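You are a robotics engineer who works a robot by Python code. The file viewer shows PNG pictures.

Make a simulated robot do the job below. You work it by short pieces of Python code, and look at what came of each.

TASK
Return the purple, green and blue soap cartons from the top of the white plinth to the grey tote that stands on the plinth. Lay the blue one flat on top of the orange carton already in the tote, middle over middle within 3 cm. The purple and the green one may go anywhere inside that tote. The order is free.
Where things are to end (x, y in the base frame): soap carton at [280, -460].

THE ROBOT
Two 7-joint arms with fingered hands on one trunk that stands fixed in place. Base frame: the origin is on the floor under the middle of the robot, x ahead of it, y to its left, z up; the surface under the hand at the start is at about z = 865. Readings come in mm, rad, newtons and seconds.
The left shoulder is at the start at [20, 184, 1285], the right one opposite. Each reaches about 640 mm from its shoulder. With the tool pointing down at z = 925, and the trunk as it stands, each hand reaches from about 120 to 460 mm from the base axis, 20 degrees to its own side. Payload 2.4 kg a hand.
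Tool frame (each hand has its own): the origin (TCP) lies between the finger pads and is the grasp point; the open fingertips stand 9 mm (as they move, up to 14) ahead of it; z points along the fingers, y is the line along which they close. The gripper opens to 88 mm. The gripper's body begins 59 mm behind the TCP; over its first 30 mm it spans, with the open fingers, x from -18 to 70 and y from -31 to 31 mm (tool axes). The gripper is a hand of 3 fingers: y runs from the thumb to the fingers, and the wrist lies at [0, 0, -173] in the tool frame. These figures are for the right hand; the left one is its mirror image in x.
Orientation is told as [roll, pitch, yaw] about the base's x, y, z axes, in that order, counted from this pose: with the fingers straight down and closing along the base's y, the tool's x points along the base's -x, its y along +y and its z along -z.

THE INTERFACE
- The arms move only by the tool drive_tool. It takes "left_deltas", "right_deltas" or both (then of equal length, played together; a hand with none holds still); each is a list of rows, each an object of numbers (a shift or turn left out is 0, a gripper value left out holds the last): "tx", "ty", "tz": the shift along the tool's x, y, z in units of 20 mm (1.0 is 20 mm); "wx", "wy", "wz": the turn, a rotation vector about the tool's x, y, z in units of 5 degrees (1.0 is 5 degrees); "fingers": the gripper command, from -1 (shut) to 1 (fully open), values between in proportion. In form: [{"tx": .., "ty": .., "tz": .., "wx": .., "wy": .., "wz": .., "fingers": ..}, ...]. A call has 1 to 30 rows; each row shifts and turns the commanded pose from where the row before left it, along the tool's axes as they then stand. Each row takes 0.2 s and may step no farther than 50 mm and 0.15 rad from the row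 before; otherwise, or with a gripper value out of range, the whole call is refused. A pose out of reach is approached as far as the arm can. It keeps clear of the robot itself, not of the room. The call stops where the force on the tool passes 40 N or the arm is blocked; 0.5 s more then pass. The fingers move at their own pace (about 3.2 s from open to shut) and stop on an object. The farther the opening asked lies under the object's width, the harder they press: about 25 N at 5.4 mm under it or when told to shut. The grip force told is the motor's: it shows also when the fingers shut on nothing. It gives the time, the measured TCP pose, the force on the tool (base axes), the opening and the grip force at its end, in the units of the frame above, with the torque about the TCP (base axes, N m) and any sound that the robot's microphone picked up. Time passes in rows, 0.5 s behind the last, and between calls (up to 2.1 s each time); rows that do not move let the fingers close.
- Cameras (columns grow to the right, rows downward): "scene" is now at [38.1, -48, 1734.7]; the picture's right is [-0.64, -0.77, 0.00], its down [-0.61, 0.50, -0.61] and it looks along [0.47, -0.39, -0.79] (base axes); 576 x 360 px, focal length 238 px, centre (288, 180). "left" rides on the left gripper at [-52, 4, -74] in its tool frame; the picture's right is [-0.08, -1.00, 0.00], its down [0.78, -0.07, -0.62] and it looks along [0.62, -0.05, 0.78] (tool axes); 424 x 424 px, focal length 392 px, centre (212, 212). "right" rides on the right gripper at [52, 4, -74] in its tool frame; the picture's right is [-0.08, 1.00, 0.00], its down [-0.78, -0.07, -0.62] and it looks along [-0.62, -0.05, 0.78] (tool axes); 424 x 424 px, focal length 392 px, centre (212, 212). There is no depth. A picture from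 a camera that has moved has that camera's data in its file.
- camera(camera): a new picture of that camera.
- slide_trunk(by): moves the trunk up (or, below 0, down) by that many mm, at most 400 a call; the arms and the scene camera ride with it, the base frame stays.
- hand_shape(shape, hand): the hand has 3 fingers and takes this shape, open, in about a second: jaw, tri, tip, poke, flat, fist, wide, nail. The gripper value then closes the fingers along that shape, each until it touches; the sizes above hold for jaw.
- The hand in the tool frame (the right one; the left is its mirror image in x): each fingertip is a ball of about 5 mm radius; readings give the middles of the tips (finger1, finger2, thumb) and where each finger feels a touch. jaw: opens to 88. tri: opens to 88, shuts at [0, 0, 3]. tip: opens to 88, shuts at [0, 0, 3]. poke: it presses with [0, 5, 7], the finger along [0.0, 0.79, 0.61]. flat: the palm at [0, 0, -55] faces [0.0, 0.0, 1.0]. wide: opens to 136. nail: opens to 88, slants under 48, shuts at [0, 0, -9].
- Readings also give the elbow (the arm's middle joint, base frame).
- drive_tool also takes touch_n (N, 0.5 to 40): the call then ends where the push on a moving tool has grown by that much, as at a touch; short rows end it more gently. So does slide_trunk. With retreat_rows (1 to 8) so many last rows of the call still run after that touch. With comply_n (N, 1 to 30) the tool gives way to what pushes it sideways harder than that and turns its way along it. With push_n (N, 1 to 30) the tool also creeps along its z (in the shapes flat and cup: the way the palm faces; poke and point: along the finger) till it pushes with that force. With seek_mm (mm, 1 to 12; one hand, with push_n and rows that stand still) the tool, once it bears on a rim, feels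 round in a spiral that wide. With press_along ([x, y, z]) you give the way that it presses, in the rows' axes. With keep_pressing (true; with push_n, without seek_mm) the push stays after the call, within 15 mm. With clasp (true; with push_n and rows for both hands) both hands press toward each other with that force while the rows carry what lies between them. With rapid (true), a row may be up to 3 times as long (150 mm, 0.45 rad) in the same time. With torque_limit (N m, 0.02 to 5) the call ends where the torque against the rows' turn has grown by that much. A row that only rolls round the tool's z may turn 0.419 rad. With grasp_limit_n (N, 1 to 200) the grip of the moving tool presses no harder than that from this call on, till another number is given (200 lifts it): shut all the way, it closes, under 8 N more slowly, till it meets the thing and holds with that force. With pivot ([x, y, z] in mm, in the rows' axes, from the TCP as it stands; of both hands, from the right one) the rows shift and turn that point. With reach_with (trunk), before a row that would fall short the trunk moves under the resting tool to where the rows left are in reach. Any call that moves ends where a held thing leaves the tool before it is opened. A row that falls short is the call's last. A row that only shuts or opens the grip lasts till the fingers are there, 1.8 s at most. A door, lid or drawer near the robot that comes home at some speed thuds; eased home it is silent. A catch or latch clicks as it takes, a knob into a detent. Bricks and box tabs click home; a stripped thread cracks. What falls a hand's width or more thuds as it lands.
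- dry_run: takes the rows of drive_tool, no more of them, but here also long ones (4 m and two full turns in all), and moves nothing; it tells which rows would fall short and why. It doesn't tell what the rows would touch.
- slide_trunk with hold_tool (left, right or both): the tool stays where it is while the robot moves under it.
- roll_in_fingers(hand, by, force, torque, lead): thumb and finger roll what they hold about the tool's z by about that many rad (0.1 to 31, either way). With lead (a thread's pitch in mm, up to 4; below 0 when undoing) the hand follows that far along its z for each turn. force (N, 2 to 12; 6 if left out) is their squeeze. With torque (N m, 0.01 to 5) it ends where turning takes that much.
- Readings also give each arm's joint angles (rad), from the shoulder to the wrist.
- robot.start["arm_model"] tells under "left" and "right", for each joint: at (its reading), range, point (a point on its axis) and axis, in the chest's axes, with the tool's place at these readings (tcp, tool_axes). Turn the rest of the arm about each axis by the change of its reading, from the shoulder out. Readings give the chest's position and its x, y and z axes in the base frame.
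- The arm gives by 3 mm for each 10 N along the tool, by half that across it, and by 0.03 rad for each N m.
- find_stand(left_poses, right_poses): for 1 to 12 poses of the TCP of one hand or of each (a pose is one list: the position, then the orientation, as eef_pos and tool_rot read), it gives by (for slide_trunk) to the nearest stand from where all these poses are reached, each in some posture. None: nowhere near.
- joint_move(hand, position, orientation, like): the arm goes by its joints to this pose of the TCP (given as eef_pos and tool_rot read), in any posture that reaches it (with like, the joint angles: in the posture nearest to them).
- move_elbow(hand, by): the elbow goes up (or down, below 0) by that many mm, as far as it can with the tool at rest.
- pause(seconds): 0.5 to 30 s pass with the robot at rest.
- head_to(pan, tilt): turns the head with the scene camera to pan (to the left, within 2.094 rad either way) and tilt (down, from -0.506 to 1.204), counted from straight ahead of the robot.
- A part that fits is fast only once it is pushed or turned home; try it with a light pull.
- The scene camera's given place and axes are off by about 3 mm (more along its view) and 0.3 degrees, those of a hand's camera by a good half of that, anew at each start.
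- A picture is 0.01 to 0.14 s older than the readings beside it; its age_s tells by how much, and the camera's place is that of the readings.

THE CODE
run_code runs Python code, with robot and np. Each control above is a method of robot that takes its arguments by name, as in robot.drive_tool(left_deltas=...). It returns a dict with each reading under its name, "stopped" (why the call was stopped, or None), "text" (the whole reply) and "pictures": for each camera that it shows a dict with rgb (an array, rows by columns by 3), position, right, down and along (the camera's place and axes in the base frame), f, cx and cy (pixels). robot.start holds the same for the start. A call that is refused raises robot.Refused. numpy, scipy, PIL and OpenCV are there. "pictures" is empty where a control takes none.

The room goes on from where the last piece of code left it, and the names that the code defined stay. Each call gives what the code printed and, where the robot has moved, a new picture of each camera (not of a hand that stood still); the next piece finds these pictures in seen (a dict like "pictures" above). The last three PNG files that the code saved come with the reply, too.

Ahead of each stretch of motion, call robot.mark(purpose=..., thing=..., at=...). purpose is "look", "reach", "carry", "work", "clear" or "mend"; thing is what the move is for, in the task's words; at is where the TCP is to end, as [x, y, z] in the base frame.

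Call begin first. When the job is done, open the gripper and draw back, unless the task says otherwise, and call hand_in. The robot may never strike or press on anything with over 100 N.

Request:
begin()

```text
The code runs in /workdir/runs/start0.
t: 0.0
left_eef_pos: [275.0, -33.5, 1406.0]
left_tool_rot: [-0.002, 0.001, 0.001]
left_ft_force: [-0.9, 0.0, 1.5]
left_moment: [-0.01, 0.02, -0.02]
left_opening: 87.6
left_finger_force: 0.0
left_shape: jaw
left_fingertips: [[-7.7, 48.8, 3.1], [7.6, 49.5, 3.5], [-0.2, -50.1, 3.0]]
left_joint angles: [2.471, -0.127, 1.471, 0.799, 2.405, 2.011, -0.494]
left_elbow: [167.6, 126.1, 1466.2]
right_eef_pos: [246.8, -377.6, 1387.5]
right_tool_rot: [0.0, 0.001, 0.0]
right_ft_force: [-0.1, 0.5, 0.0]
right_moment: [-0.02, -0.01, 0.0]
right_opening: 87.7
right_finger_force: 0.1
right_shape: jaw
right_fingertips: [[8.5, 49.3, 4.1], [-7.8, 49.2, 4.2], [0.2, -51.1, 4.1]]
right_joint angles: [2.96, 0.15, -0.695, 1.225, 0.003, -1.682, -2.279]
right_elbow: [81.5, -236.3, 1508.4]
trunk travel left (down, up): [-498.0, 332.0]
chest position: [1.2, -0.1, 1283.5]
chest axes: [[1.0, 0.0, -0.0002], [0.0, 1.0, 0.0001], [0.0002, -0.0001, 1.0]]
head pan, tilt: [-0.691, 0.911]
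at 0 s; pictures: scene, right, left
```

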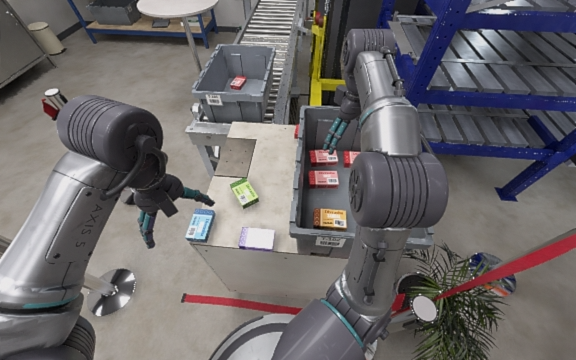

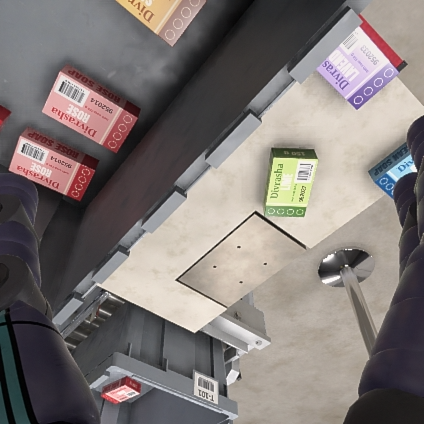

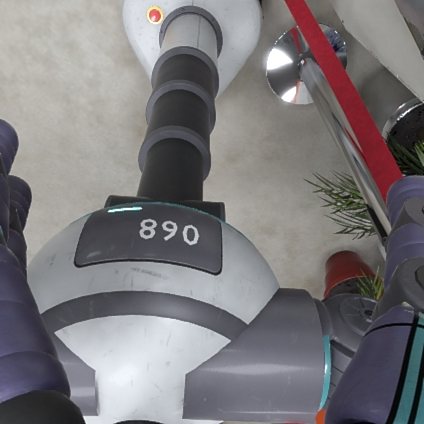

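```python
from PIL import Image
import json
st=robot.start
print(st.keys())
P=st['pictures']
for k,p in P.items():
    print(k,{a:(np.round(b,4).tolist() if a!='rgb' else b.shape) for a,b in p.items()})
print(json.dumps(st['arm_model'],default=lambda x:np.array(x).tolist()))
def save(p,name,box=None,s=3):
    im=Image.fromarray(np.array(p['rgb']).astype(np.uint8))
    if box: im=im.crop(box)
    im=im.resize((im.width*s,im.height*s),Image.LANCZOS); im.save(name)
save(P['scene'],'a.png',(170,90,450,280),5)
save(P['right'],'b.png',None,3)
```

```text
dict_keys(['stopped', 'text', 't', 'left_eef_pos', 'left_tool_rot', 'left_ft_force', 'left_moment', 'left_opening', 'left_finger_force', 'left_shape', 'left_fingertips', 'left_joint angles', 'left_elbow', 'right_eef_pos', 'right_tool_rot', 'right_ft_force', 'right_moment', 'right_opening', 'right_finger_force', 'right_shape', 'right_fingertips', 'right_joint angles', 'right_elbow', 'trunk travel left (down, up)', 'chest position', 'chest axes', 'head pan, tilt', 'pictures', 'arm_model'])
scene {'position': [38.1, -48.0, 1734.7], 'right': [-0.6373, -0.7706, 0.0], 'down': [-0.609, 0.5036, -0.6128], 'along': [0.4722, -0.3906, -0.7902], 'f': 237.7, 'cx': 288.0, 'cy': 180.0, 'age_s': 0.043, 'rgb': (360, 576, 3)}
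right {'position': [195.2, -373.1, 1462.7], 'right': [0.0846, 0.9964, -0.0001], 'down': [0.7808, -0.0663, 0.6213], 'along': [0.6191, -0.0526, -0.7836], 'f': 392.1, 'cx': 212.0, 'cy': 212.0, 'age_s': 0.026, 'rgb': (424, 424, 3)}
left {'position': [325.5, -28.0, 1479.3], 'right': [0.0865, -0.9962, 0.0015], 'down': [-0.7813, -0.0668, 0.6205], 'along': [-0.618, -0.0549, -0.7842], 'f': 392.1, 'cx': 212.0, 'cy': 212.0, 'age_s': 0.054, 'rgb': (424, 424, 3)}
{"left": {"at": [2.47191, -0.12758, 1.47096, 0.79919, 2.40506, 2.00992, -0.49323], "range": [[-1.15192, 2.96706], [-0.40143, 2.56563], [-2.56563, 2.56563], [0.03491, 2.51327], [-2.86234, 2.86234], [-2.00713, 2.00713], [-3.00197, 3.00197]], "point": [[19.7, 123.3, 0.2], [19.7, 184.5, 0.2], [63.9, 175.3, 56.0], [167.0, 128.2, 182.0], [208.9, 87.6, 229.7], [273.3, -31.9, 293.8], [273.3, -32.0, 238.8]], "axis": [[0.0, -1.0, 0.0001], [-0.7841, 0.0001, 0.6206], [-0.6156, 0.1272, -0.7777], [0.7881, 0.0988, -0.6076], [-0.429, 0.7961, -0.4269], [0.8804, 0.4743, -0.0002], [-0.0008, 0.0018, 1.0]], "slides": [false, false, false, false, false, false, false], "tcp": [273.4, -32.2, 120.8], "tool_axes": [[-1.0, -0.001, -0.0008], [-0.001, 1.0, -0.0018], [0.0008, -0.0018, -1.0]]}, "right": {"at": [2.96008, 0.1494, -0.69482, 1.22487, 0.00314, -1.68197, -2.2787], "range": [[-1.15192, 2.96706], [-0.40143, 2.56563], [-2.56563, 2.56563], [0.03491, 2.51327], [-2.86234, 2.86234], [-2.00713, 2.00713], [-3.00197, 3.00197]], "point": [[19.7, -123.0, 0.2], [19.7, -184.2, 0.3], [32.5, -194.8, 70.1], [81.8, -236.4, 226.8], [132.9, -280.1, 260.7], [246.3, -377.1, 277.4], [246.3, -377.1, 222.4]], "axis": [[0.0, -1.0, 0.0001], [0.9836, 0.0, -0.1804], [0.1784, -0.1488, 0.9726], [0.6504, 0.7596, -0.0031], [0.7551, -0.6461, 0.1113], [-0.6502, -0.7598, -0.0001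], [0.0003, -0.0002, -1.0]], "slides": [false, false, false, false, false, false, false], "tcp": [246.4, -377.1, 104.3], "tool_axes": [[-1.0, 0.0, -0.0003], [0.0, 1.0, -0.0002], [0.0003, -0.0002, -1.0]]}}
at 0 s; pictures: a.png, b.png
```

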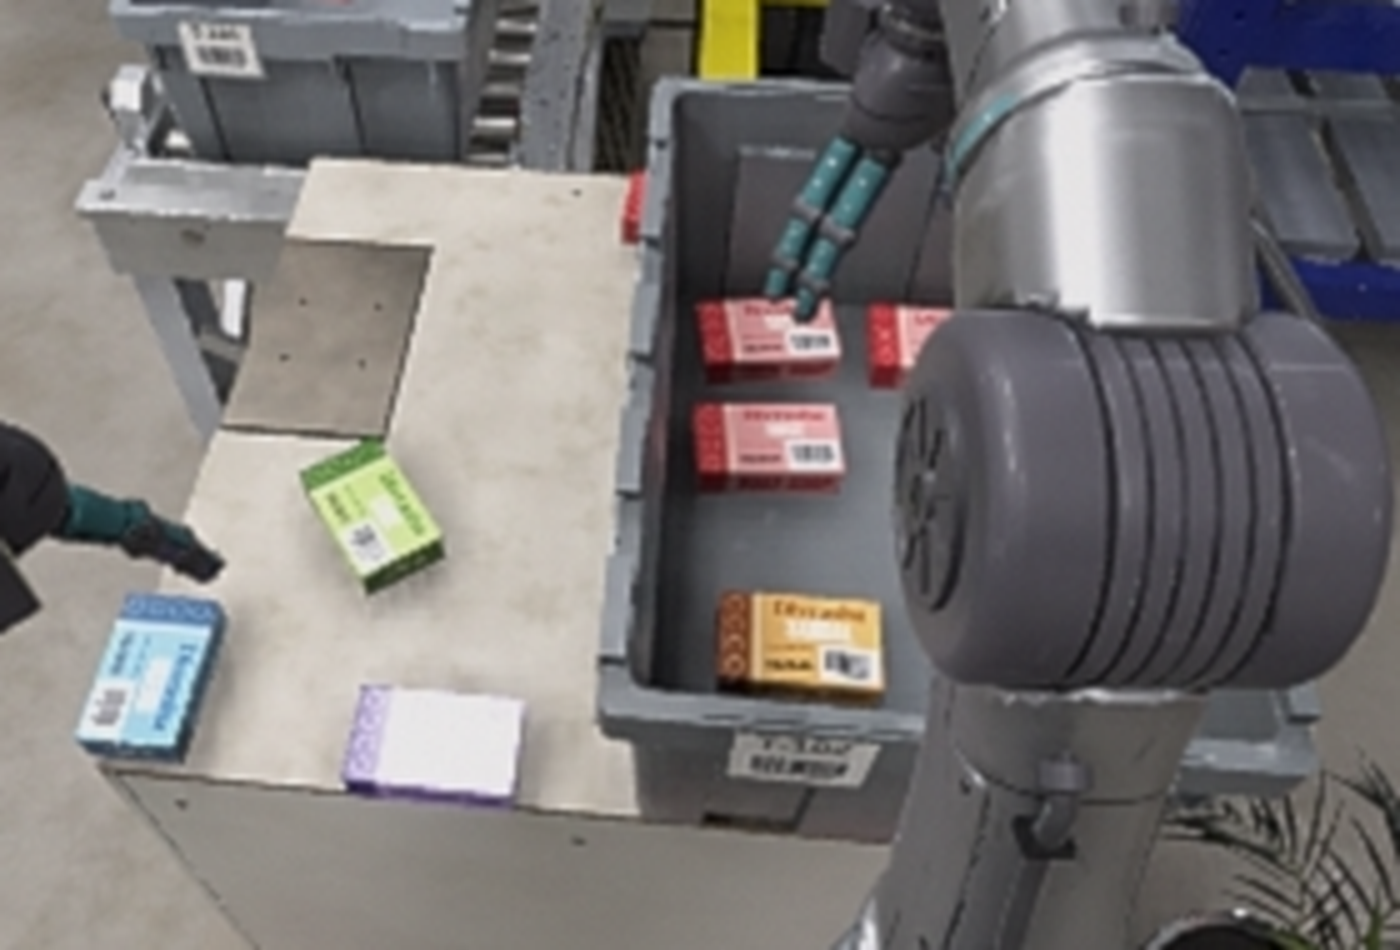

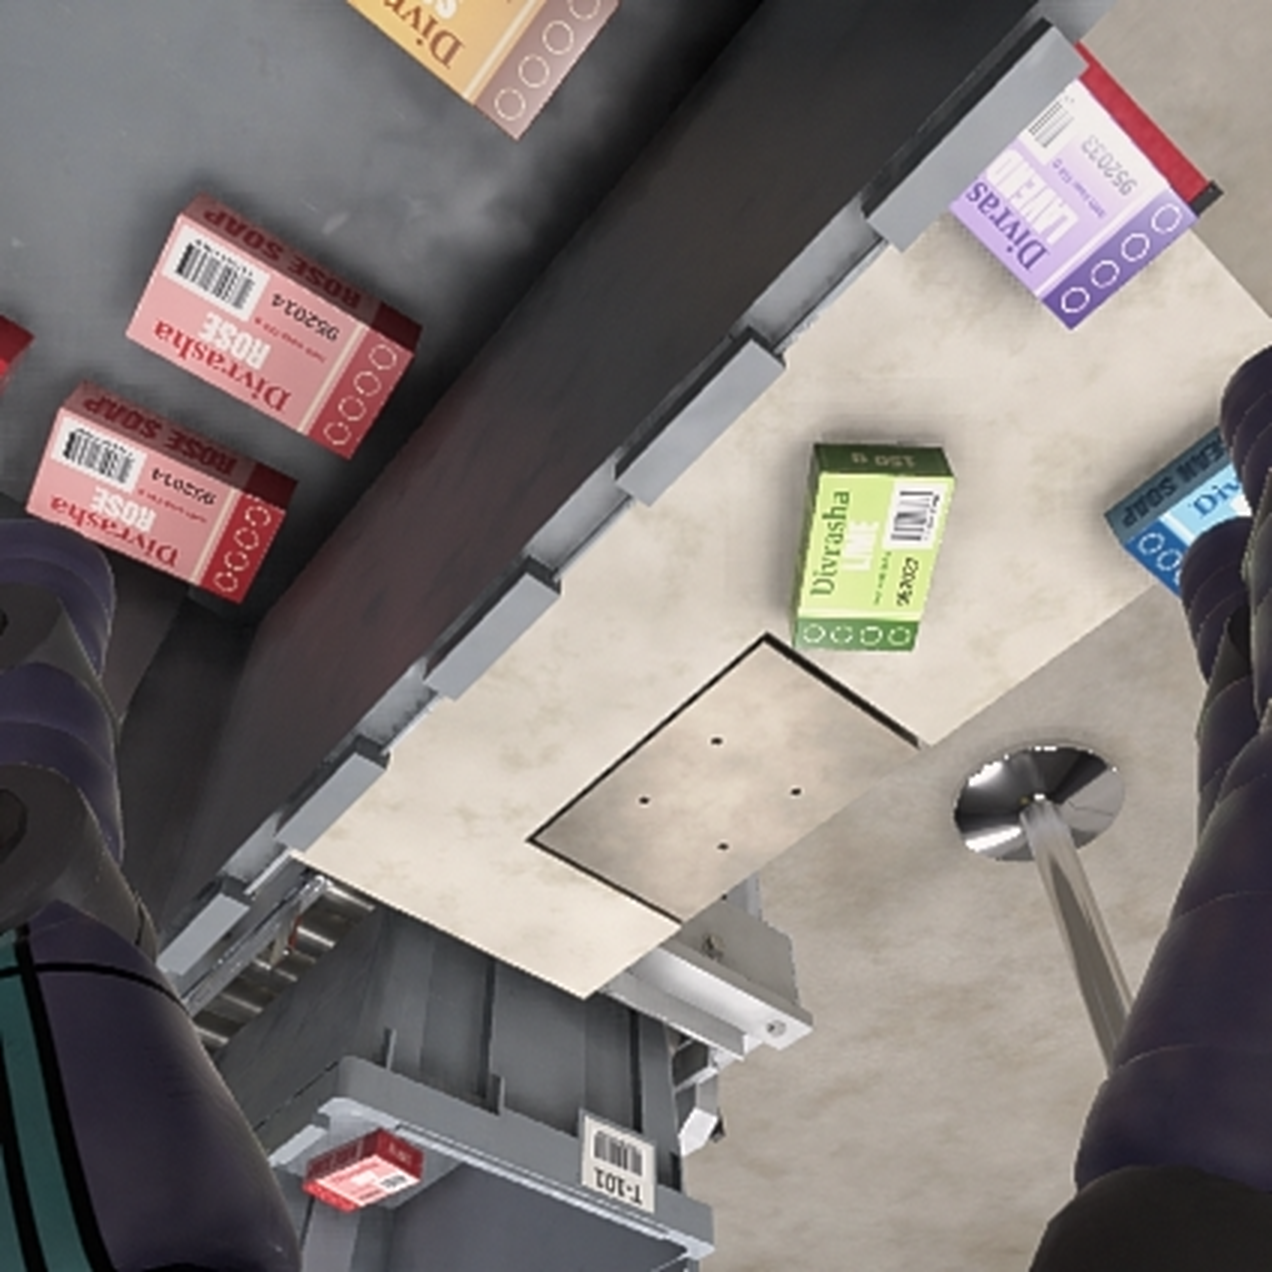

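```python
def ray(p,u,v):
    d=np.array(p['along'])+np.array(p['right'])*(u-p['cx'])/p['f']+np.array(p['down'])*(v-p['cy'])/p['f']
    return np.array(p['position'],float),d/np.linalg.norm(d)
def onz(p,u,v,z):
    o,d=ray(p,u,v); return o+d*(z-o[2])/d[2]
def tri(*obs):
    A=np.zeros((3,3));b=np.zeros(3);rs=[]
    for p,u,v in obs:
        o,d=ray(p,u,v);M=np.eye(3)-np.outer(d,d);A+=M;b+=M@o;rs.append((o,M))
    x=np.linalg.solve(A,b)
    return x,[float(np.linalg.norm(M@(x-o))) for o,M in rs]
def proj(p,x):
    d=np.array(x)-np.array(p['position'])
    z=d@np.array(p['along'])
    return np.array([p['cx']+p['f']*(d@np.array(p['right']))/z,p['cy']+p['f']*(d@np.array(p['down']))/z]).T
S0=P['scene'];R0=P['right']
s=lambda X,Y:(S0,170+X/5,90+Y/5)
r=lambda X,Y:(R0,X/3,Y/3)
pairs={'plate1':(s(432,245),r(528,838)),'plate2':(s(385,438),r(765,635)),'plate3':(s(222,428),r(920,745)),'plate4':(s(290,238),r(680,922)),
'plinth far':(s(315,158),r(585,997)),
'g1':(s(301,470),r(915,650)),'g2':(s(378,440),r(793,648)),'g3':(s(365,578),r(955,478)),'g4':(s(443,541),r(818,476)),
'p1':(s(362,686),r(1071,328)),'p2':(s(343,782),r(1198,218)),
'or1':(s(720,592),r(517,138)),
'rose1':(s(697,404),r(349,458)),'rose2':(s(838,404),r(128,335)),'rose3':(s(845,472),r(180,215)),
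'rimcorner':(s(600,712),r(1087,65)),'rim2':(s(600,657),r(901,250)),
'b1':(s(224,598),r(1125,545))}
for k,v in pairs.items():
    x,e=tri(*v);print(k,x.round(1),np.round(e,1))
save(S0,'a.png',(180,170,290,260),12)
save(S0,'b.png',(280,95,440,260),8)
```

```text
plate1 [ 855.9 -512.2  875.5] [9.8 9.8]
plate2 [ 668.8 -331.5  882.4] [7.1 7.1]
plate3 [ 784.6 -224.9  870.9] [6.6 6.6]
plate4 [ 966.6 -405.3  871.7] [8.2 8.2]
plinth far [1061.  -493.5  872.9] [9.4 9.4]
g1 [ 658.2 -244.7  919. ] [6.8 6.8]
g2 [ 653.3 -316.8  911. ] [3.9 3.9]
g3 [ 538.2 -229.7  915.8] [3.6 3.6]
g4 [ 535.3 -302.   905.4] [2.1 2.1]
p1 [ 461.1 -177.2  909.8] [4.8 4.8]
p2 [ 409.  -125.4  907.9] [2.6 2.6]
or1 [ 342.  -436.   928.5] [3.9 3.9]
rose1 [ 486.1 -543.2  941.4] [5. 5.]
rose2 [ 395.4 -613.9  975.1] [2.1 2.1]
rose3 [ 354.1 -584.8  948.3] [2.1 2.1]
rimcorner [ 281.6 -248.9 1083.1] [8.8 8.8]
rim2 [ 340.  -291.2 1035.2] [19.1 19.1]
b1 [ 589.2 -132.6  919.8] [5.2 5.2]
at 0 s; pictures: a.png, b.png
```

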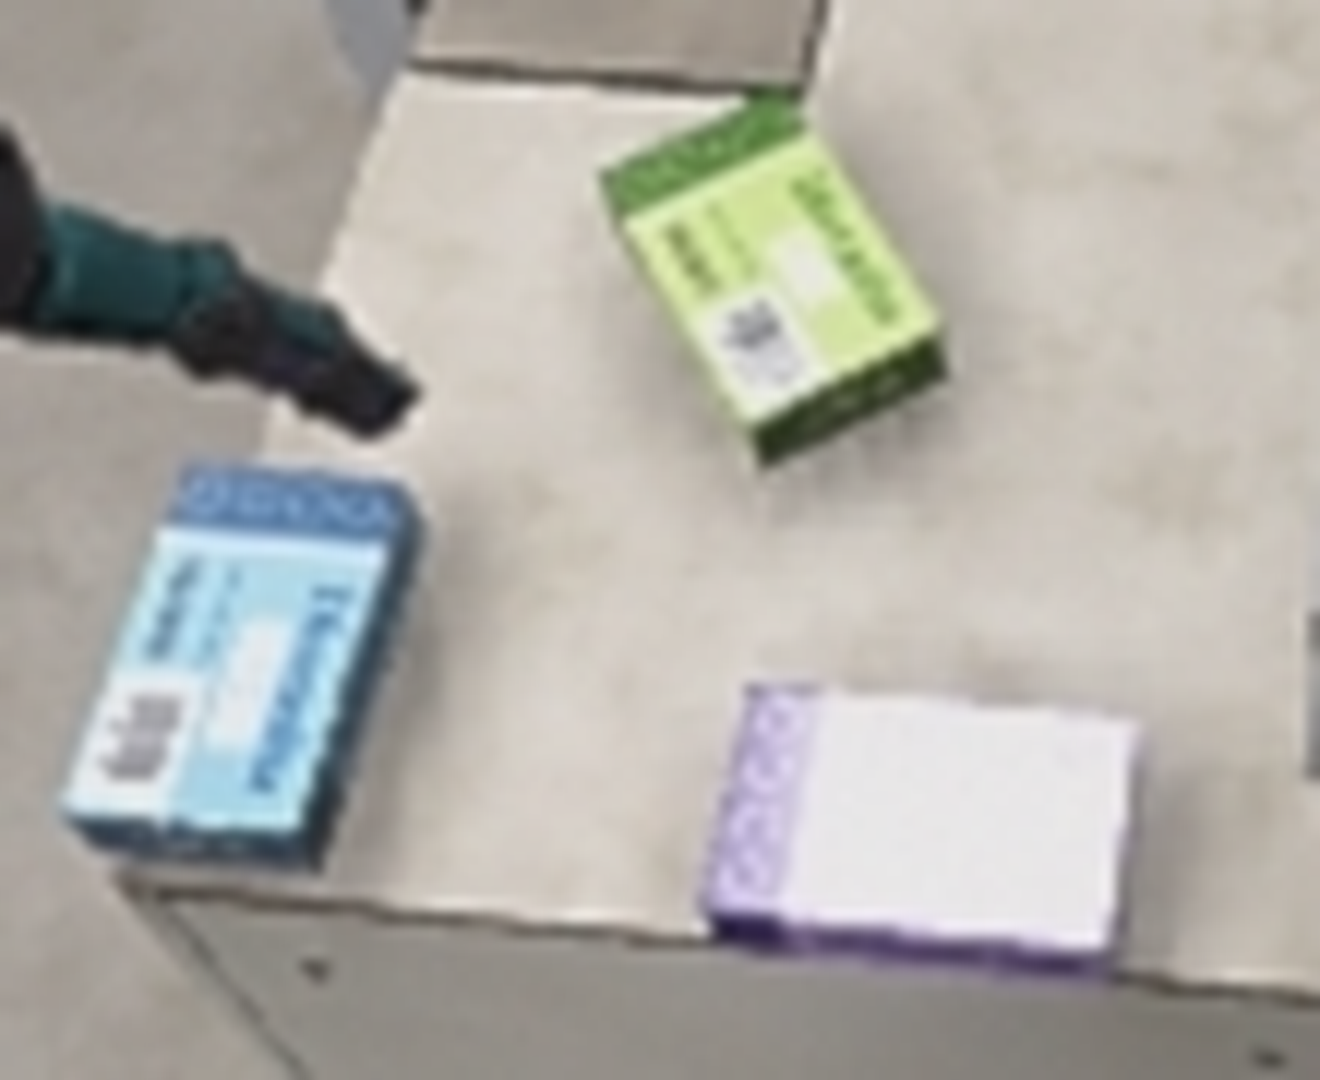

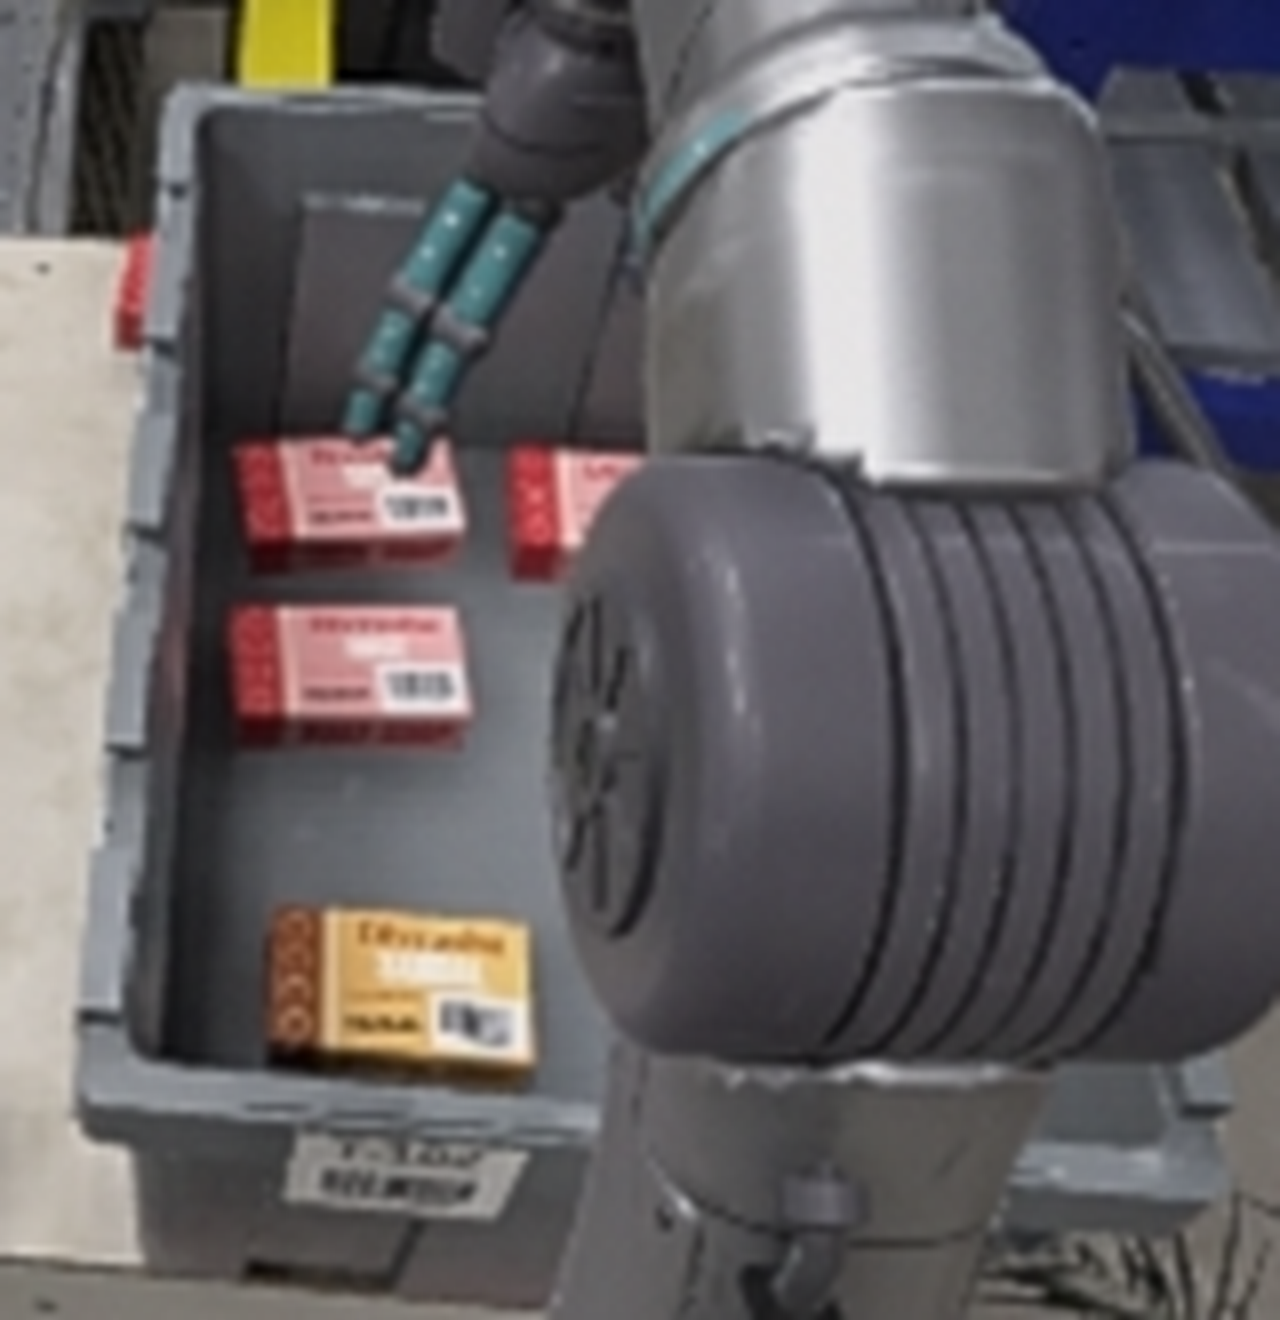

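```python
save(R0,'a.png',(240,0,424,130),7)
save(R0,'b.png',(240,120,424,260),7)
save(R0,'c.png',(0,0,210,210),6)
s2=lambda X,Y:(S0,180+X/12,170+Y/12)
s3=lambda X,Y:(S0,280+X/8,95+Y/8)
C={'green':[s2(597,177),s2(785,85),s2(942,326),s2(752,428)],
'blue':[s2(183,463),s2(408,478),s2(303,832),s2(60,812)],
'purple':[s2(747,683),s2(1143,720),s2(1113,952),s2(698,908)],
'orange':[s3(272,905),s3(530,920),s3(536,1066),s3(268,1046)],
'rose':[s3(229,605),s3(459,607),s3(472,714),s3(233,716)]}
for k,c in C.items():
    q=np.array([onz(*a,900) for a in c])
    print(k,q[:,:2].round(0).tolist(),q.mean(0).round(0),[round(np.linalg.norm(q[i]-q[(i+1)%4]),1) for i in range(4)],[round(np.degrees(np.arctan2(*(q[(i+1)%4]-q[i])[1::-1])),1) for i in range(4)])
for k,v in pairs.items():
    z=865 if k.startswith('pl') else 900
    print(k,onz(*v[0],z).round(0),onz(*v[1],z).round(0))
```

```text
green [[679.0, -247.0], [671.0, -324.0], [546.0, -307.0], [553.0, -232.0]] [ 612. -278.  900.] [np.float64(76.9), np.float64(127.0), np.float64(74.5), np.float64(127.2)] [np.float64(-95.7), np.float64(172.2), np.float64(84.5), np.float64(-6.7)]
blue [[664.0, -76.0], [610.0, -132.0], [518.0, -45.0], [572.0, 10.0]] [591. -61. 900.] [np.float64(77.6), np.float64(126.9), np.float64(77.4), np.float64(126.2)] [np.float64(-133.9), np.float64(136.6), np.float64(45.5), np.float64(-43.3)]
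purple [[473.0, -179.0], [382.0, -269.0], [327.0, -215.0], [419.0, -126.0]] [ 400. -197.  900.] [np.float64(128.3), np.float64(76.5), np.float64(127.9), np.float64(75.6)] [np.float64(-135.4), np.float64(135.5), np.float64(44.2), np.float64(-44.2)]
orange [[358.0, -450.0], [268.0, -544.0], [212.0, -486.0], [302.0, -394.0]] [ 285. -468.  900.] [np.float64(130.2), np.float64(81.3), np.float64(128.4), np.float64(79.3)] [np.float64(-133.5), np.float64(133.9), np.float64(45.7), np.float64(-44.8)]
rose [[519.0, -568.0], [434.0, -669.0], [376.0, -618.0], [459.0, -516.0]] [ 447. -593.  900.] [np.float64(131.6), np.float64(76.5), np.float64(131.0), np.float64(79.4)] [np.float64(-130.2), np.float64(138.5), np.float64(51.0), np.float64(-41.1)]
plate1 [ 879. -524.  865.] [ 853. -510.  865.]
plate2 [ 691. -339.  865.] [ 674. -330.  865.]
plate3 [ 798. -228.  865.] [ 781. -223.  865.]
plate4 [ 985. -413.  865.] [ 963. -403.  865.]
plinth far [1084. -505.  865.] [1057. -490.  865.]
g1 [ 681. -251.  900.] [ 665. -240.  900.]
g2 [ 666. -322.  900.] [ 657. -315.  900.]
g3 [ 552. -234.  900.] [ 544. -226.  900.]
g4 [ 541. -304.  900.] [ 536. -301.  900.]
p1 [ 472. -179.  900.] [ 460. -175.  900.]
p2 [ 415. -126.  900.] [ 409. -123.  900.]
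or1 [ 357. -449.  900.] [ 346. -440.  900.]
rose1 [ 516. -570.  900.] [ 503. -556.  900.]
rose2 [ 433. -670.  900.] [ 424. -651.  900.]
rose3 [ 376. -617.  900.] [ 367. -605.  900.]
rimcorner [ 338. -306.  900.] [ 337. -186.  900.]
rim2 [ 374. -336.  900.] [ 413. -263.  900.]
b1 [ 609. -135.  900.] [ 597. -125.  900.]
at 0 s; pictures: a.png, b.png, c.png
```

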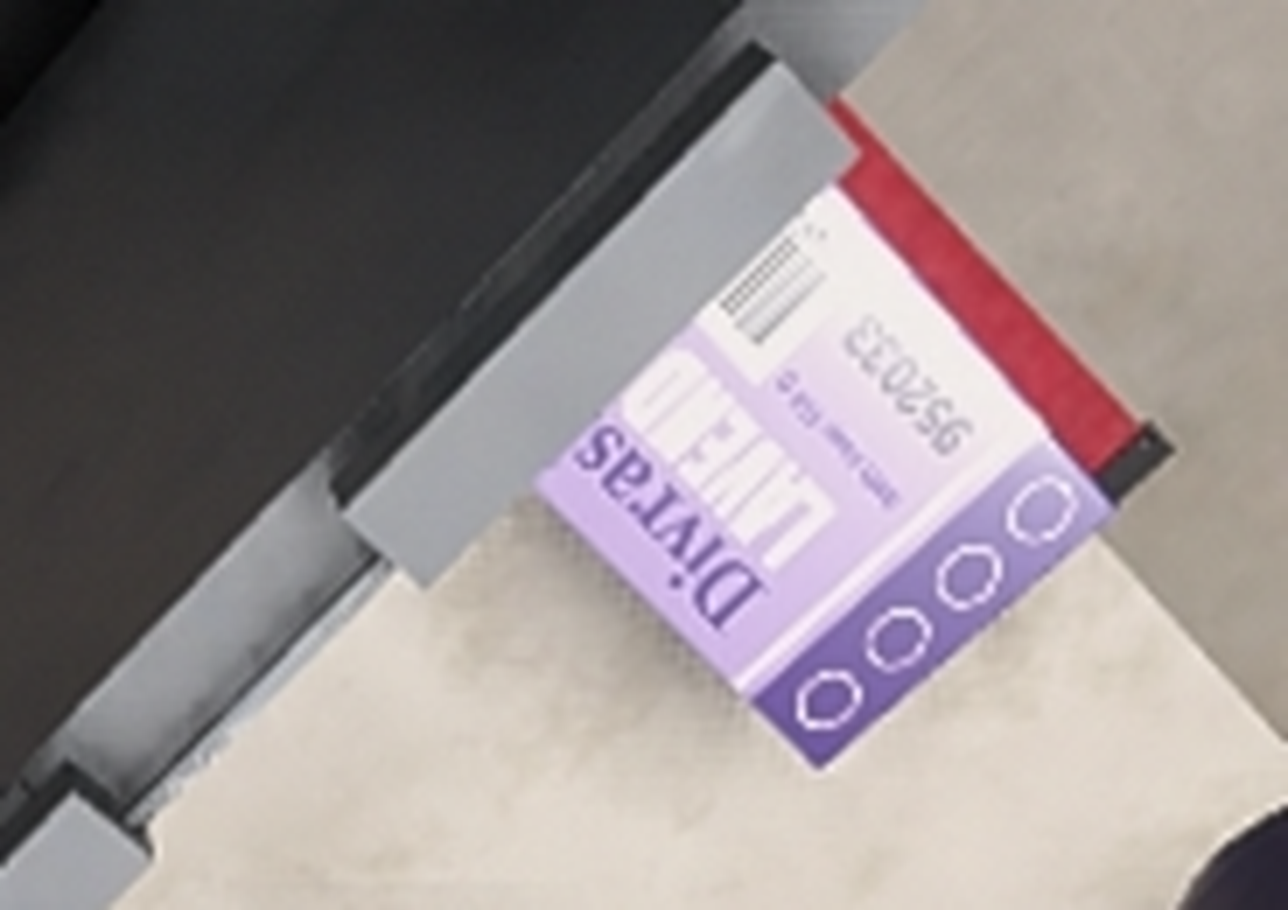

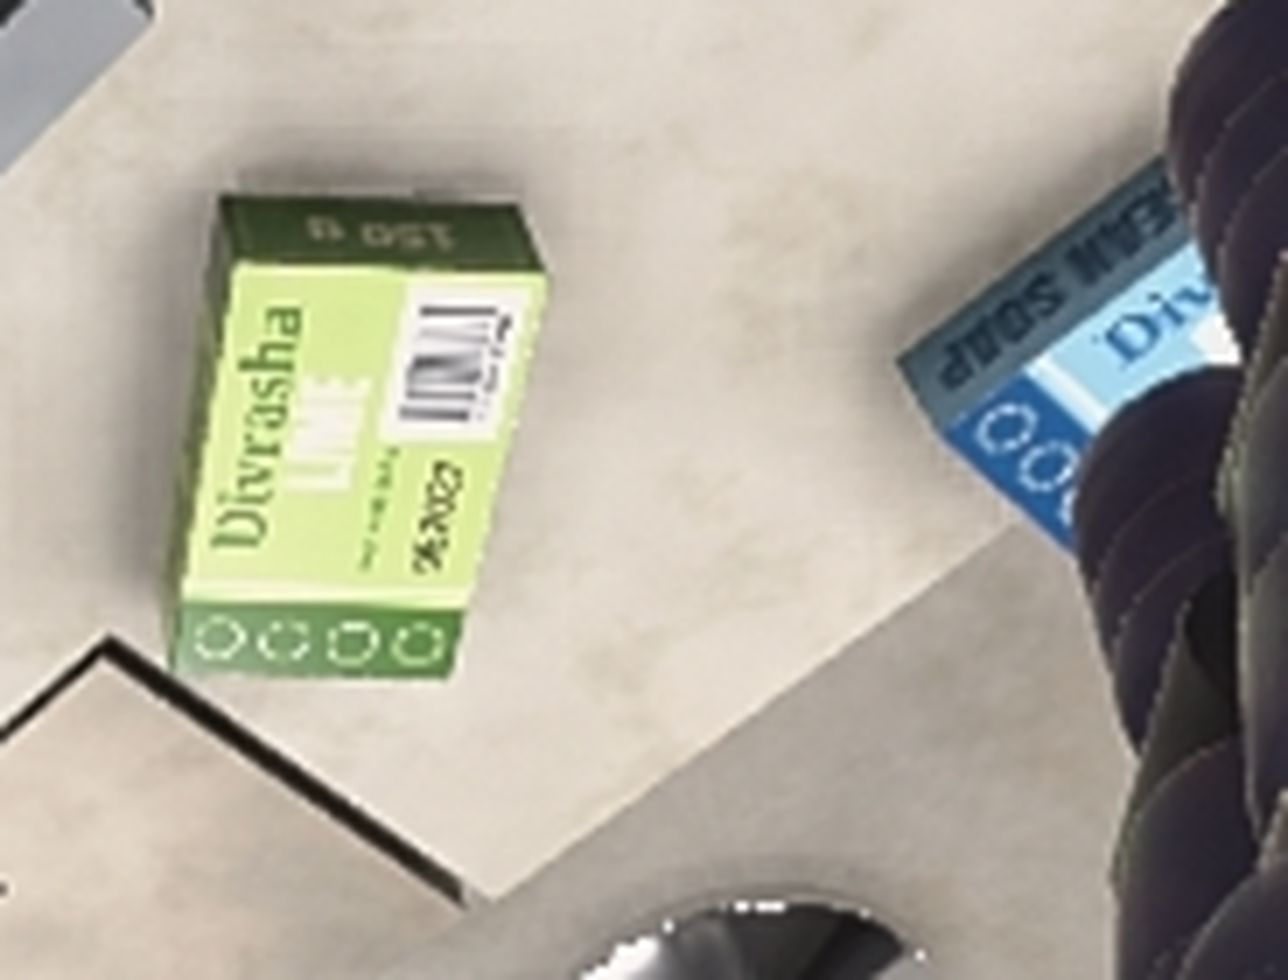

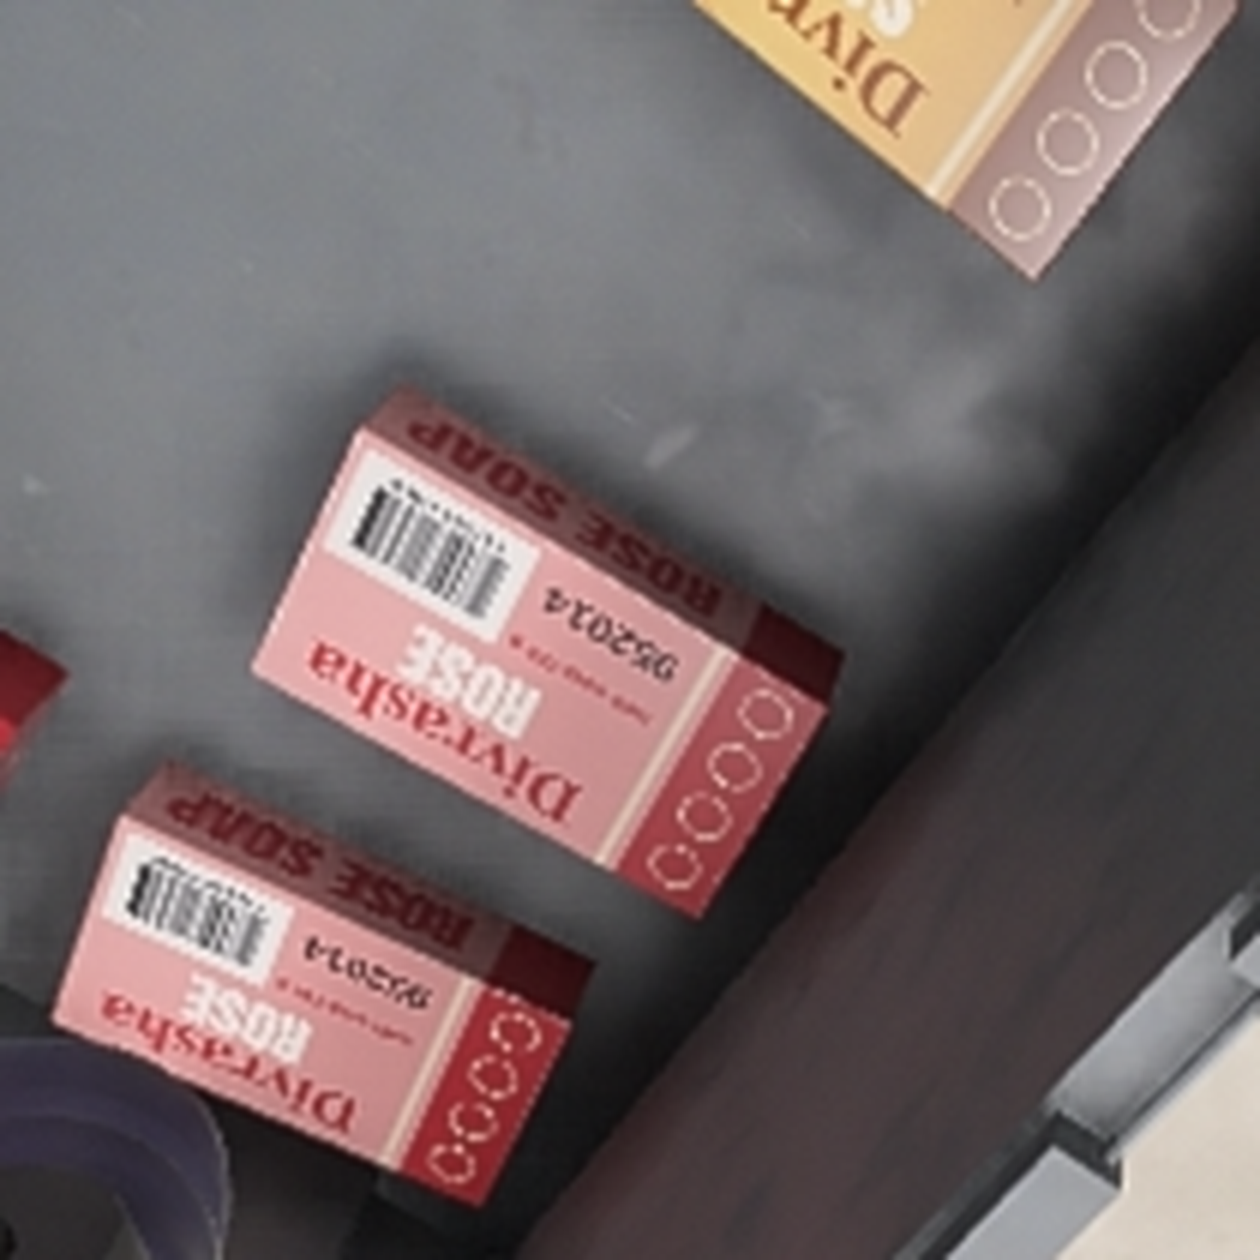

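```python
from scipy.optimize import least_squares
from scipy.spatial.transform import Rotation as Rot
ra=lambda X,Y:(R0,240+X/7,Y/7)
rb=lambda X,Y:(R0,240+X/7,120+Y/7)
rc=lambda X,Y:(R0,X/6,Y/6)
M={'plate1':(s(432,245),r(528,838),'P'),'plate2':(s2(803,98),rb(108,637),'P'),'plate3':(s2(410,66),rb(465,903),'P'),'plate4':(s(290,238),r(680,922),'P'),
'plinth far':(s(315,158),r(585,997),'P'),
'g1':(s2(597,177),rb(449,679),'T'),'g2':(s2(785,85),rb(170,676),'T'),'g3':(s2(942,326),rb(237,262),'T'),'g4':(s2(752,428),rb(548,272),'T'),
'g3b':(s2(948,376),rb(220,195),'P'),'g4b':(s2(762,472),rb(521,203),'P'),
'p1':(s2(747,683),ra(820,771),'T'),'p2':(s2(698,908),ra(1118,513),'T'),
'b1':(s2(408,478),rb(940,432),'T'),'b1b':(s2(426,522),rb(895,360),'P'),
'or1':(s3(272,905),rc(1035,280),'O'),
'rose1':(s3(229,605),rc(700,918),'O'),'rose2':(s3(459,607),rc(251,668),'O'),'rose3':(s3(472,714),rc(360,430),'O'),'rose4':(s3(233,716),rc(828,710),'O'),
'roseb1':(s3(235,441),rc(482,1207),'O'),'roseb3':(s3(466,532),rc(120,813),'O'),'roseb4':(s3(243,541),rc(572,1020),'O'),
'tab1n':(s3(80,1010),ra(862,152),'R'),'tab1f':(s3(92,850),ra(425,588),'R'),'tab2n':(s3(105,745),ra(153,857),'R'),'tab3n':(s3(127,528),r(560,595),'R'),'tab4n':(s3(146,338),r(387,770),'R'),'tab5n':(s3(162,184),r(250,905),'R')}
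def adj(p,x):
    q=dict(p);Rm=Rot.from_rotvec(x[3:6]).as_matrix()
    q['position']=np.array(p['position'])+x[0]*np.array(p['right'])+x[1]*np.array(p['down'])+x[2]*np.array(p['along'])
    for k in('right','down','along'):q[k]=Rm@np.array(p[k])
    return q
keys=list(M);lev={'P':0,'T':1,'O':2,'R':3}
z0=[862,900,905,1085]
x0=np.r_[np.zeros(12),z0,np.concatenate([onz(*M[k][1],z0[lev[M[k][2]]])[:2] for k in keys])]
def res(x):
    S=adj(S0,x[:6]);R=adj(R0,x[6:12]);o=[]
    for i,k in enumerate(keys):
        a,b,l=M[k];X=np.r_[x[16+2*i:18+2*i],x[12+lev[l]]]
        o+=list((proj(S,X)-a[1:])/0.5)+list((proj(R,X)-b[1:])/0.5)
    o+=list(x[:3]/[3,3,6])+list(x[3:6]/0.005)+list(x[6:9]/[1.7,1.7,3])+list(x[9:12]/0.003)
    return np.array(o)
sol=least_squares(res,x0,x_scale='jac');x=sol.x
cov=np.linalg.inv(sol.jac.T@sol.jac)
print(sol.cost,x[:16].round(4),np.sqrt(np.diag(cov))[:16].round(4))
for i,k in enumerate(keys):print(k,x[16+2*i:18+2*i].round(1),sol.fun[4*i:4*i+4].round(1))
S1=adj(S0,x[:6]);R1=adj(R0,x[6:12]);XS=x[:6];XR=x[6:12];ZL=x[12:16]
```

```text
14.033973979274435 [-9.627000e-01  1.930000e-02  1.429400e+00  5.800000e-03  8.600000e-03
  4.000000e-04 -2.168000e-01 -1.215000e-01 -6.755000e-01 -1.300000e-03
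 -3.000000e-03  2.000000e-04  8.625589e+02  8.973760e+02  8.974905e+02
  1.113828e+03] [2.48560e+00 2.35090e+00 5.51260e+00 3.20000e-03 2.80000e-03 2.90000e-03
 1.66320e+00 1.56460e+00 2.80020e+00 2.80000e-03 2.60000e-03 2.60000e-03
 1.00970e+01 9.14620e+00 1.07472e+01 5.69180e+00]
plate1 [ 861.  -512.6] [ 0.4  1.  -0.   0.5]
plate2 [ 676.9 -329.6] [ 0.1  0.2 -0.   0.1]
plate3 [ 788.8 -223.1] [ 0.7 -0.7  0.5 -0. ]
plate4 [ 970.4 -403.9] [-0.1 -0.2 -0.  -0.1]
plinth far [1066.2 -492.4] [-0.5  0.1 -0.2 -0.1]
g1 [ 670.5 -241.7] [ 0.1 -0.6  0.1 -0.2]
g2 [ 663.1 -316.1] [-0.7 -0.3 -0.2 -0.3]
g3 [ 537.4 -299.9] [-0.1 -0.1 -0.  -0.1]
g4 [ 546.1 -226.2] [-0.5 -0.5 -0.1 -0.3]
g3b [ 539.  -299.8] [-0. -0. -0. -0.]
g4b [ 547.6 -225.5] [-0.3  0.5 -0.2  0.1]
p1 [ 464.7 -174. ] [0.6 0.1 0.2 0.2]
p2 [ 412.5 -121.3] [ 0.  -0.4  0.1 -0.1]
b1 [ 600.9 -125.5] [-0.3  0.5 -0.2  0. ]
b1b [ 602.6 -125.4] [ 0.4  1.1 -0.1  0.5]
or1 [ 348.9 -441.8] [ 0.3  0.9 -0.1  0.3]
rose1 [ 507.5 -558.2] [ 0.3  0.8 -0.   0.3]
rose2 [ 425.8 -655.6] [-1.3  0.6 -0.4 -0. ]
rose3 [ 369.1 -607.9] [-0.6  0.2 -0.2 -0. ]
rose4 [ 449.7 -510.4] [ 1.1 -0.4  0.4  0.1]
roseb1 [ 599.9 -647.2] [ 0.   1.1 -0.2  0.4]
roseb3 [ 462.8 -704.5] [-0.1 -0.3  0.  -0.1]
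roseb4 [ 537.1 -601.7] [1.9 0.  0.5 0.4]
tab1n [ 283.5 -256.7] [-0.6 -0.4 -0.1 -0.2]
tab1f [ 331.6 -304.7] [ 0.4 -0.2  0.1  0. ]
tab2n [ 366.3 -340. ] [-0.  -0.2  0.  -0. ]
tab3n [ 450.5 -423.5] [-0.2 -1.2  0.1 -0.3]
tab4n [ 534.9 -507. ] [-0.6 -0.2 -0.1 -0.2]
tab5n [ 616.5 -589.5] [-0.4 -0.6 -0.  -0.3]
at 0 s; pictures: none, as the robot has not moved
```

```python
c45=np.sqrt(.5)
def uv(p): return np.array([(p[0]-p[1])*c45,-(p[0]+p[1])*c45]+list(p[2:]))
def xy(u,v,z=None):
    return np.array([(u-v)*c45,-(u+v)*c45]+([] if z is None else [z]))
def o1(a,z): return onz(S1 if a[0] is S0 else R1,a[1],a[2],z)
for k,c in C.items():
    q=np.array([o1(a,897.4) for a in c])
    print(k,q.mean(0).round(1),uv(q.mean(0)).round(1),[uv(a)[:2].round(0).tolist() for a in q],[round(float(np.linalg.norm(q[i]-q[(i+1)%4])),1) for i in range(4)])
for n,a,z in [('rim near-left outer',s3(78,1108),1110),('rim near-left inner',s3(130,1052),1110),('rim near inner mid',s3(560,1095),1110),('rim near outer mid',s3(560,1132),1110),('rim far-left outer',s3(170,85),1110),('rim far-left inner',s3(205,108),1110),('rim near-right outer',s3(1228,1178),1110),('rim near-right inner',s3(1180,1140),1110),('tab right',s3(1230,1105),1114),
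 ('plinth corner',s2(115,875),862),('plinth edge',s2(1320,992),862),('tote foot',s3(140,1262),862),('plinth left',s2(410,66),862),('floor far',s3(560,440),865),('floor left',rc(1100,500),865),('floor left2',rc(520,1250),865)]:
    print(n,uv(o1(a,z)).round(0))
def onx(p,u,v,xx):
    o,d=ray(p,u,v); return o+d*(xx-o[0])/d[0]
T=np.array(st['right_eef_pos'])
for xx,pts in((8,[(470,190),(410,297),(378,380),(358,422)]),(-8,[(525,215),(455,335),(420,415),(405,458)])):
    print([ (onx(S1,*s3(*a)[1:],T[0]+xx)-T).round(0).tolist() for a in pts])
for t in st['right_fingertips']:
    print((proj(S1,T+np.array(t)*[-1,1,-1])-[280,95])*8)
save(S0,'a.png',(40,80,230,260),7)
d=robot.dry_run(right_deltas=[{'tz':5}])
print(d)
```

```text
green [ 603.1 -271.   897.4] [ 618.1 -234.8  897.4] [[644.0, -303.0], [692.0, -244.0], [592.0, -168.0], [545.0, -225.0]] [76.3, 125.4, 74.1, 125.7]
blue [582.8 -55.5 897.4] [ 451.3 -372.9  897.4] [[513.0, -413.0], [515.0, -336.0], [389.0, -333.0], [388.0, -410.0]] [77.1, 125.8, 77.1, 125.0]
purple [ 393.1 -191.7  897.4] [ 413.6 -142.4  897.4] [[452.0, -207.0], [451.0, -79.0], [375.0, -78.0], [377.0, -206.0]] [127.8, 76.0, 127.5, 75.0]
orange [ 278.2 -461.8  897.4] [523.2 129.8 897.4] [[561.0, 65.0], [565.0, 195.0], [484.0, 194.0], [483.0, 66.0]] [129.7, 80.5, 128.0, 78.6]
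rose [ 438.5 -584.   897.4] [723.1 102.9 897.4] [[756.0, 35.0], [767.0, 165.0], [692.0, 170.0], [678.0, 41.0]] [130.8, 75.4, 130.3, 78.2]
rim near-left outer [ 345.  -15. 1110.]
rim near-left inner [3.68e+02 1.00e+00 1.11e+03]
rim near inner mid [ 366.  154. 1110.]
rim near outer mid [ 352.  153. 1110.]
rim far-left outer [ 940.  -19. 1110.]
rim far-left inner [ 922.    0. 1110.]
rim near-right outer [ 357.  380. 1110.]
rim near-right inner [ 370.  367. 1110.]
tab right [ 383.  386. 1114.]
plinth corner [ 383. -402.  862.]
plinth edge [382. -16. 862.]
tote foot [384.  12. 862.]
plinth left [ 714. -401.  862.]
floor far [938. 240. 865.]
floor left [601.  17. 865.]
floor left2 [917.  10. 865.]
[[8.0, 29.0, 63.0], [8.0, 44.0, 39.0], [8.0, 50.0, 16.0], [8.0, 55.0, 4.0]]
[[-8.0, 29.0, 66.0], [-8.0, 45.0, 39.0], [-8.0, 52.0, 17.0], [-8.0, 55.0, 4.0]]
[417.43485608 471.0440465 ]
[371.64078349 435.3109845 ]
[651.13738566 284.23211478]
{'stopped': None, 'text': 'every row is in reach\nright fingertips at the last pose, as now bent (base frame): [[239.0, -328.0, 1285.0], [255.0, -328.0, 1285.0], [247.0, -427.0, 1286.0]]', 'every row is in reach': '', 'right fingertips at the last pose, as now bent (base frame)': [[239.0, -328.0, 1285.0], [255.0, -328.0, 1285.0], [247.0, -427.0, 1286.0]], 'pictures': {}}
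at 0 s; pictures: scene, a.png
```

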